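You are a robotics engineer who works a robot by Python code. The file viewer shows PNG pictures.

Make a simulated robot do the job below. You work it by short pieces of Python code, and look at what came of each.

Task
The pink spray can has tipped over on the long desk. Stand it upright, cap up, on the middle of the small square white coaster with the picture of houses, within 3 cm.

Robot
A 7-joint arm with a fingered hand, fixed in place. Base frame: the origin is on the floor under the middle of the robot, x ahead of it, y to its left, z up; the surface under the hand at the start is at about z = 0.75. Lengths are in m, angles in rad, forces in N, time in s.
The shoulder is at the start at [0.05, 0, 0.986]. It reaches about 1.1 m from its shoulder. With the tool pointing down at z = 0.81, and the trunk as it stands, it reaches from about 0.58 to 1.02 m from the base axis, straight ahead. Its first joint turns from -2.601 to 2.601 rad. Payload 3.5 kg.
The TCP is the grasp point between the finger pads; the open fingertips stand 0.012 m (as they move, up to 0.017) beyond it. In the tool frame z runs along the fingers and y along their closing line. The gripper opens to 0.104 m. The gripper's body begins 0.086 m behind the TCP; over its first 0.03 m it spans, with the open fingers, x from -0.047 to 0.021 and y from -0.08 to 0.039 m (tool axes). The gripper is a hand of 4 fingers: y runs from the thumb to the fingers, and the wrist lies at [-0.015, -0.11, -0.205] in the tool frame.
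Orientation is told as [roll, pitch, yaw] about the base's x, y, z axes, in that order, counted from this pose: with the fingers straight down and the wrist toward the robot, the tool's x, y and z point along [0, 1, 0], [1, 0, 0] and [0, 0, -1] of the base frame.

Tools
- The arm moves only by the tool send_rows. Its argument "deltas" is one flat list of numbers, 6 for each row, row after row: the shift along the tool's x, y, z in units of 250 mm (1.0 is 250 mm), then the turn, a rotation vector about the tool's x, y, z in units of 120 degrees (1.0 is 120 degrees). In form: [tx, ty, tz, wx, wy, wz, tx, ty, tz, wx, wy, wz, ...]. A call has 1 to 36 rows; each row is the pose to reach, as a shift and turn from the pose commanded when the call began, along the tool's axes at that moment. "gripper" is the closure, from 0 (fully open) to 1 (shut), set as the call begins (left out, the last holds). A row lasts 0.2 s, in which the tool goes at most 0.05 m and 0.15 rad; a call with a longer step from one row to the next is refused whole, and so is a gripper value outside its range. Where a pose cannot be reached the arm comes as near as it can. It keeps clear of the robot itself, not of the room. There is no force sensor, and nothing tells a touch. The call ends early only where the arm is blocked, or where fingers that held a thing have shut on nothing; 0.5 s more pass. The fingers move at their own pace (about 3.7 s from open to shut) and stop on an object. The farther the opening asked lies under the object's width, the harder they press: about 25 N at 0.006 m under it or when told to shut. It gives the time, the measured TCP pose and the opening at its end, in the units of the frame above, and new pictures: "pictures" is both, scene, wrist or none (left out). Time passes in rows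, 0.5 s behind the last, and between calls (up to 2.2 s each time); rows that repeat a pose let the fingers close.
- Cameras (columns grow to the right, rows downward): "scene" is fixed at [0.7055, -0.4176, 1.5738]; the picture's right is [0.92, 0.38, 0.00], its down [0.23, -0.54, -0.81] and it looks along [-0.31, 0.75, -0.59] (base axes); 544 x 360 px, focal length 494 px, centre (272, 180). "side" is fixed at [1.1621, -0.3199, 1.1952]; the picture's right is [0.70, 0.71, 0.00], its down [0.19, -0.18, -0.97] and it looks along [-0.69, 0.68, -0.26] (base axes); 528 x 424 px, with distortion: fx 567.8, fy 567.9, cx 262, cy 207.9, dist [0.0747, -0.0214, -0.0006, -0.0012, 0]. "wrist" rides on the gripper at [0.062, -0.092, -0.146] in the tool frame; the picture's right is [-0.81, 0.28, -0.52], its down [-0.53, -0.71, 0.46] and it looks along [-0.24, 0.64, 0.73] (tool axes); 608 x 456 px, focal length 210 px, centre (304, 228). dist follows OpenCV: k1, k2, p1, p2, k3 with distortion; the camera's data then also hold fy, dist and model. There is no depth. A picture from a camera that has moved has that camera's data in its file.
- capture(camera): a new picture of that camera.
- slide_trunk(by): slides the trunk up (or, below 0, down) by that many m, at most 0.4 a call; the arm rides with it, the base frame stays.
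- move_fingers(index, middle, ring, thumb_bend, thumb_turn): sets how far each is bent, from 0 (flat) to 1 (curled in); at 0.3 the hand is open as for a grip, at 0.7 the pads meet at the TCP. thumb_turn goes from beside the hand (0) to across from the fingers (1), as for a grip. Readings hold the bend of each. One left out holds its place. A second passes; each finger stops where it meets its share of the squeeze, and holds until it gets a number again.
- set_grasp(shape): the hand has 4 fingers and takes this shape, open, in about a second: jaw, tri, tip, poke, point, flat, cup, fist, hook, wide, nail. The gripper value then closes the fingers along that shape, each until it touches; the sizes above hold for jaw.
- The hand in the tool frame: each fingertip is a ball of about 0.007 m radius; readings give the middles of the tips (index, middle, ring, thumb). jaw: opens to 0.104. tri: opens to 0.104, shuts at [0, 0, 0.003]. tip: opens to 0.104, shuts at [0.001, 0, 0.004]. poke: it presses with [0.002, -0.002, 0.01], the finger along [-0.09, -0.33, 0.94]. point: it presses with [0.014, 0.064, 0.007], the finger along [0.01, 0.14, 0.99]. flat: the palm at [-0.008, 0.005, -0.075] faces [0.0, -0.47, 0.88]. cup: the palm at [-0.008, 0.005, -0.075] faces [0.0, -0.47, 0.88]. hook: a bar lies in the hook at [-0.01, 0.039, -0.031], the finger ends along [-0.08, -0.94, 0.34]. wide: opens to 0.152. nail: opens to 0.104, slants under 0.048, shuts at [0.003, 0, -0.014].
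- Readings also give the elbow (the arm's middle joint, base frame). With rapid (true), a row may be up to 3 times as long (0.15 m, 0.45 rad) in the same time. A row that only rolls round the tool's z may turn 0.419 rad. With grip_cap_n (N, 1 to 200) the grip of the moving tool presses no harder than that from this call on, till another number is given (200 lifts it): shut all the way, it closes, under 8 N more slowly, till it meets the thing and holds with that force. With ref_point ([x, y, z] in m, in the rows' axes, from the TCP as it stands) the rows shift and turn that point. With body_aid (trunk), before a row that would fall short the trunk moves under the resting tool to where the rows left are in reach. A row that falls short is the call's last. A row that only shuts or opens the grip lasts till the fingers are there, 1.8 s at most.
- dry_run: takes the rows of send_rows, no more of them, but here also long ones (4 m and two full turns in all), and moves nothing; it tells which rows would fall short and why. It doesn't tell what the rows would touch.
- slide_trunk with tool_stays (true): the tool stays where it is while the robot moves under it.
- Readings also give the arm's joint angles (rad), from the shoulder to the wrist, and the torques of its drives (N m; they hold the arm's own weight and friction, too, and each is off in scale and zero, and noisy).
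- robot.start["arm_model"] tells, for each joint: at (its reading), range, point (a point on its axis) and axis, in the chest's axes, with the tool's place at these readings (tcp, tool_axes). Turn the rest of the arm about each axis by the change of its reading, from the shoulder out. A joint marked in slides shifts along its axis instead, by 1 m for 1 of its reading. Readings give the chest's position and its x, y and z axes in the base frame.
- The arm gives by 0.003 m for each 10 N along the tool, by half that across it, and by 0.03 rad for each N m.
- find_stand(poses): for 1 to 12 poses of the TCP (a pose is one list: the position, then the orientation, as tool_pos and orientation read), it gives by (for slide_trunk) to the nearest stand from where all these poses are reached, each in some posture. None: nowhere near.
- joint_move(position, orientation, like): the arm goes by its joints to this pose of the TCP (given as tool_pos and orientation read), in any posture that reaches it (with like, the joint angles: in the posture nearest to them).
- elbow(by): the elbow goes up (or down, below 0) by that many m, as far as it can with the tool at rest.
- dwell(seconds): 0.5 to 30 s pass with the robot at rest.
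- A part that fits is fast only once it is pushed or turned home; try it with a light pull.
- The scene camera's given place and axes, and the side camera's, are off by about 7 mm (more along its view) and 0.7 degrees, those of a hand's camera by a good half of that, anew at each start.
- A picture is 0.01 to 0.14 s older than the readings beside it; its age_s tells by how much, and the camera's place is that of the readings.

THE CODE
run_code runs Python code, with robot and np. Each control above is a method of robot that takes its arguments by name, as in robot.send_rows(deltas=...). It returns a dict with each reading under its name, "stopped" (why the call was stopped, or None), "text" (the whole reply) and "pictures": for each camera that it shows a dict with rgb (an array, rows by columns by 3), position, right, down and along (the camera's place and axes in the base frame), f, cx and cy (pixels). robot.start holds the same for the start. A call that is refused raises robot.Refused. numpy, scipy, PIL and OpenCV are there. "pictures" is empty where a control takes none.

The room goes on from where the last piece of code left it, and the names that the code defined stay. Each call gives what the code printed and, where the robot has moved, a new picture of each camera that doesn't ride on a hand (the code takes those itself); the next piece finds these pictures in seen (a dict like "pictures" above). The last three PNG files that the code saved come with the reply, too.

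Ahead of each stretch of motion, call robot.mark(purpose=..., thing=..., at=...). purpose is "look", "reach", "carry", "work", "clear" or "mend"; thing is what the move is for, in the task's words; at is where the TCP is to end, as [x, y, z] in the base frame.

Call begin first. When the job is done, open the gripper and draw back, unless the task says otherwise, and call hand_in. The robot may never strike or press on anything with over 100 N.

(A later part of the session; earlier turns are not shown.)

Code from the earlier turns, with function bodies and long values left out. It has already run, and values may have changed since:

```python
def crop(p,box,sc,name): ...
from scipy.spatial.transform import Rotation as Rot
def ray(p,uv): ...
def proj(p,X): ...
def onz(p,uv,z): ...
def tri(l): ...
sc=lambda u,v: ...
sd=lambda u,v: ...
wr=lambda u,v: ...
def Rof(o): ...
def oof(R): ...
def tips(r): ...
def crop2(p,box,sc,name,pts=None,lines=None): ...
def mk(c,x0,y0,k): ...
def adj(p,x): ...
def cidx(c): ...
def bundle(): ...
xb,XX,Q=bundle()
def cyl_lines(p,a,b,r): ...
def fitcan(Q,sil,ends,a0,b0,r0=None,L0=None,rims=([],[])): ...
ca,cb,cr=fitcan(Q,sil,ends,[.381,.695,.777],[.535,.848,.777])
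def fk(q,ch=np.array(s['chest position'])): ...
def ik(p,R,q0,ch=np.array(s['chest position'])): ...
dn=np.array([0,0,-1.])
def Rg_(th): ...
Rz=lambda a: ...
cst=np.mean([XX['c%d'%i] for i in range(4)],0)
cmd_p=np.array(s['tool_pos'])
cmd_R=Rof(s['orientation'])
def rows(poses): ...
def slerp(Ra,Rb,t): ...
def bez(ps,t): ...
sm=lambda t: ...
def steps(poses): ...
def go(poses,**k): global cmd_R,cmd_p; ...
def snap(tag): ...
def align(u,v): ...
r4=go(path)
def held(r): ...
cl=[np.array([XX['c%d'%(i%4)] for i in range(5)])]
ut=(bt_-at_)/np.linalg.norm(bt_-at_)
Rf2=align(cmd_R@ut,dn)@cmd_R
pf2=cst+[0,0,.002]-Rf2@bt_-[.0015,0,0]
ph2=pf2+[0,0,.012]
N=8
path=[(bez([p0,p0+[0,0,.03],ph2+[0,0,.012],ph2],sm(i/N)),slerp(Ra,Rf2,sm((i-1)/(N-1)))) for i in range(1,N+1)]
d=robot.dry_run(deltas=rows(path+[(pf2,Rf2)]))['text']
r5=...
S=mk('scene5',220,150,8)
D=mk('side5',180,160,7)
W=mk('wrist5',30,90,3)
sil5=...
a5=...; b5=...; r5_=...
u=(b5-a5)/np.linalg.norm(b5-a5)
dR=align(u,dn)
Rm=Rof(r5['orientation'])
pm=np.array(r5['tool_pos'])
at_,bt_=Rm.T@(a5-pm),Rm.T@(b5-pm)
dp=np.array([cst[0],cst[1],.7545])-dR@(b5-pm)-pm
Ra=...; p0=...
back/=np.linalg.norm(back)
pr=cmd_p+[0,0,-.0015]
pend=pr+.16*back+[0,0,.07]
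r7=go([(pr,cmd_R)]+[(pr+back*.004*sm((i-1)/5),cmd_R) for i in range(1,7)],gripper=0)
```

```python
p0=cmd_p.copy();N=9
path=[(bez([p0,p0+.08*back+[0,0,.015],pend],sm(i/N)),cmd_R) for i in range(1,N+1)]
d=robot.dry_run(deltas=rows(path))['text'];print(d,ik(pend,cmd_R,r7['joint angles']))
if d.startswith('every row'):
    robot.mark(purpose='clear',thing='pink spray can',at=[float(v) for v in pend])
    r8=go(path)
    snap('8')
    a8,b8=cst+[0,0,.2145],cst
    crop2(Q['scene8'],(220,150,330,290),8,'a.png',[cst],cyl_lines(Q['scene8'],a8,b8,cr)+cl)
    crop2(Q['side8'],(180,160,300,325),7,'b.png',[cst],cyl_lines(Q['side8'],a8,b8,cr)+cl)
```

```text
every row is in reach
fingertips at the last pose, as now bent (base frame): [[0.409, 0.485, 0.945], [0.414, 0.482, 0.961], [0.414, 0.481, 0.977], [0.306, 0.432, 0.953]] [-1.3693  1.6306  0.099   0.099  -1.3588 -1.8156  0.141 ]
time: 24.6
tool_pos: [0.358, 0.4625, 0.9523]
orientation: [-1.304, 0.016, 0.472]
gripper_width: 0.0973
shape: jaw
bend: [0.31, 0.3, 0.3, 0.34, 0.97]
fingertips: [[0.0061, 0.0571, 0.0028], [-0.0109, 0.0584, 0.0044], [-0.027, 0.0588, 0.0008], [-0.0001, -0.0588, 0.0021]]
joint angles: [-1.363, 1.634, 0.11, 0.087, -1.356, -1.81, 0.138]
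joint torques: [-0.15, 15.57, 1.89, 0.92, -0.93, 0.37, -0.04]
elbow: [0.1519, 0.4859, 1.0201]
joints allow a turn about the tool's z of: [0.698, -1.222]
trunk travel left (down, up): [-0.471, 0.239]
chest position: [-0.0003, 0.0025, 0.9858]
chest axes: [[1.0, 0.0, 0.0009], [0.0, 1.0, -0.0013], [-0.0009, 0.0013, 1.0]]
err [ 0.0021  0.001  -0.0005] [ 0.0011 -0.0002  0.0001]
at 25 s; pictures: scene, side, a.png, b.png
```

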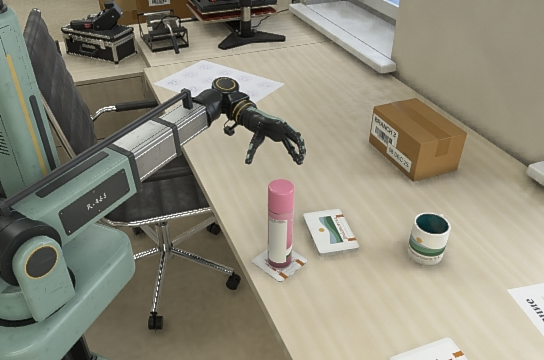

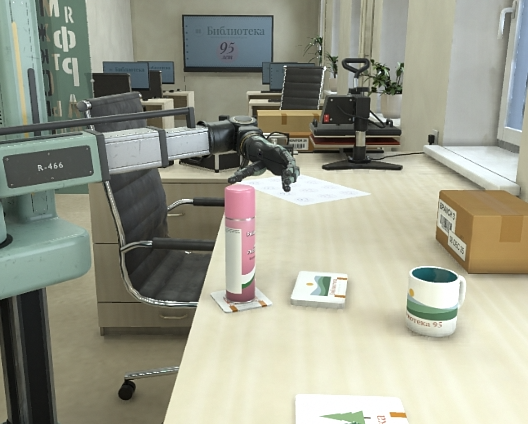

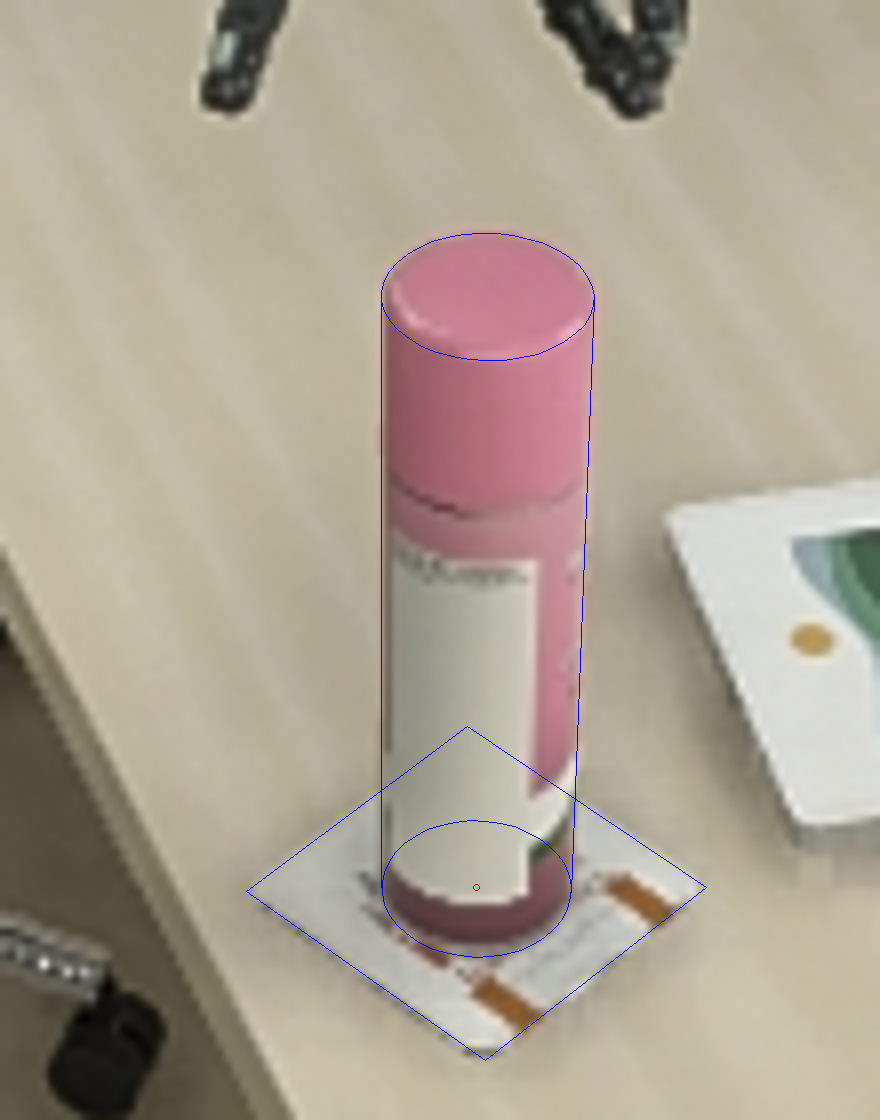

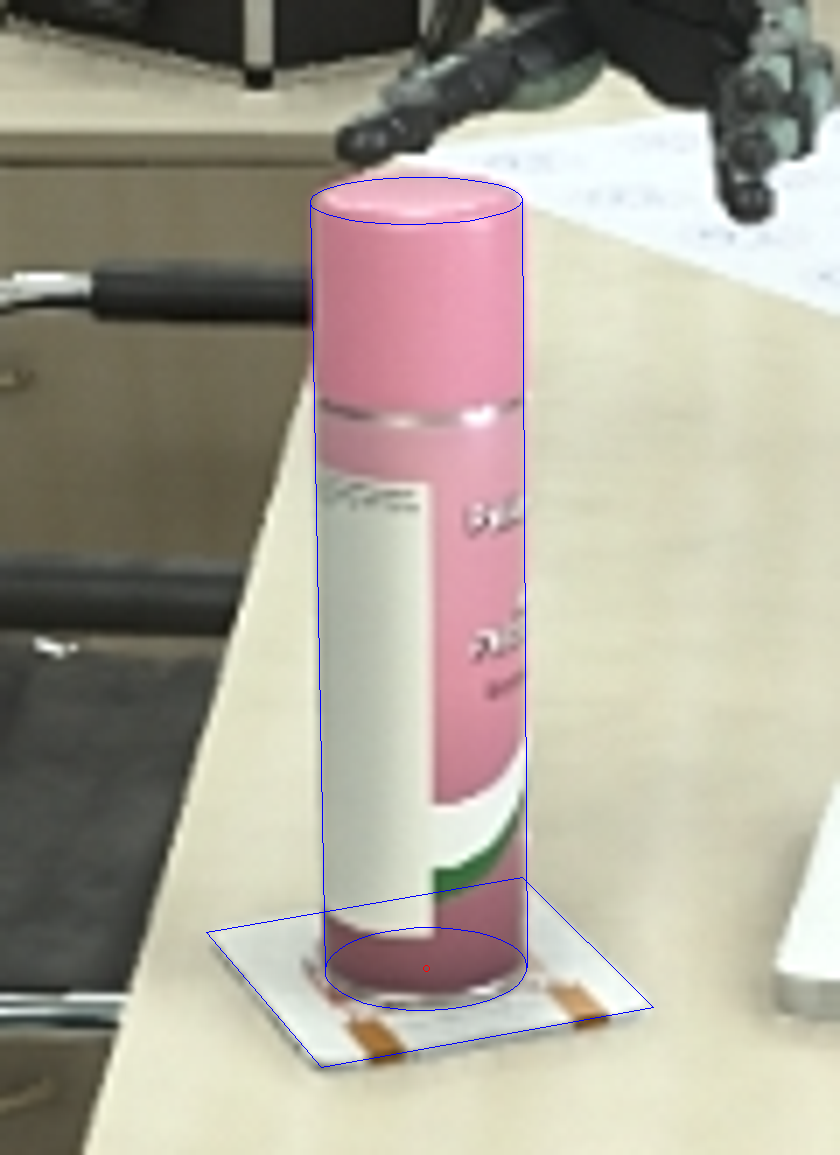

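Request:
hand_in()

```text
Handed in.
```

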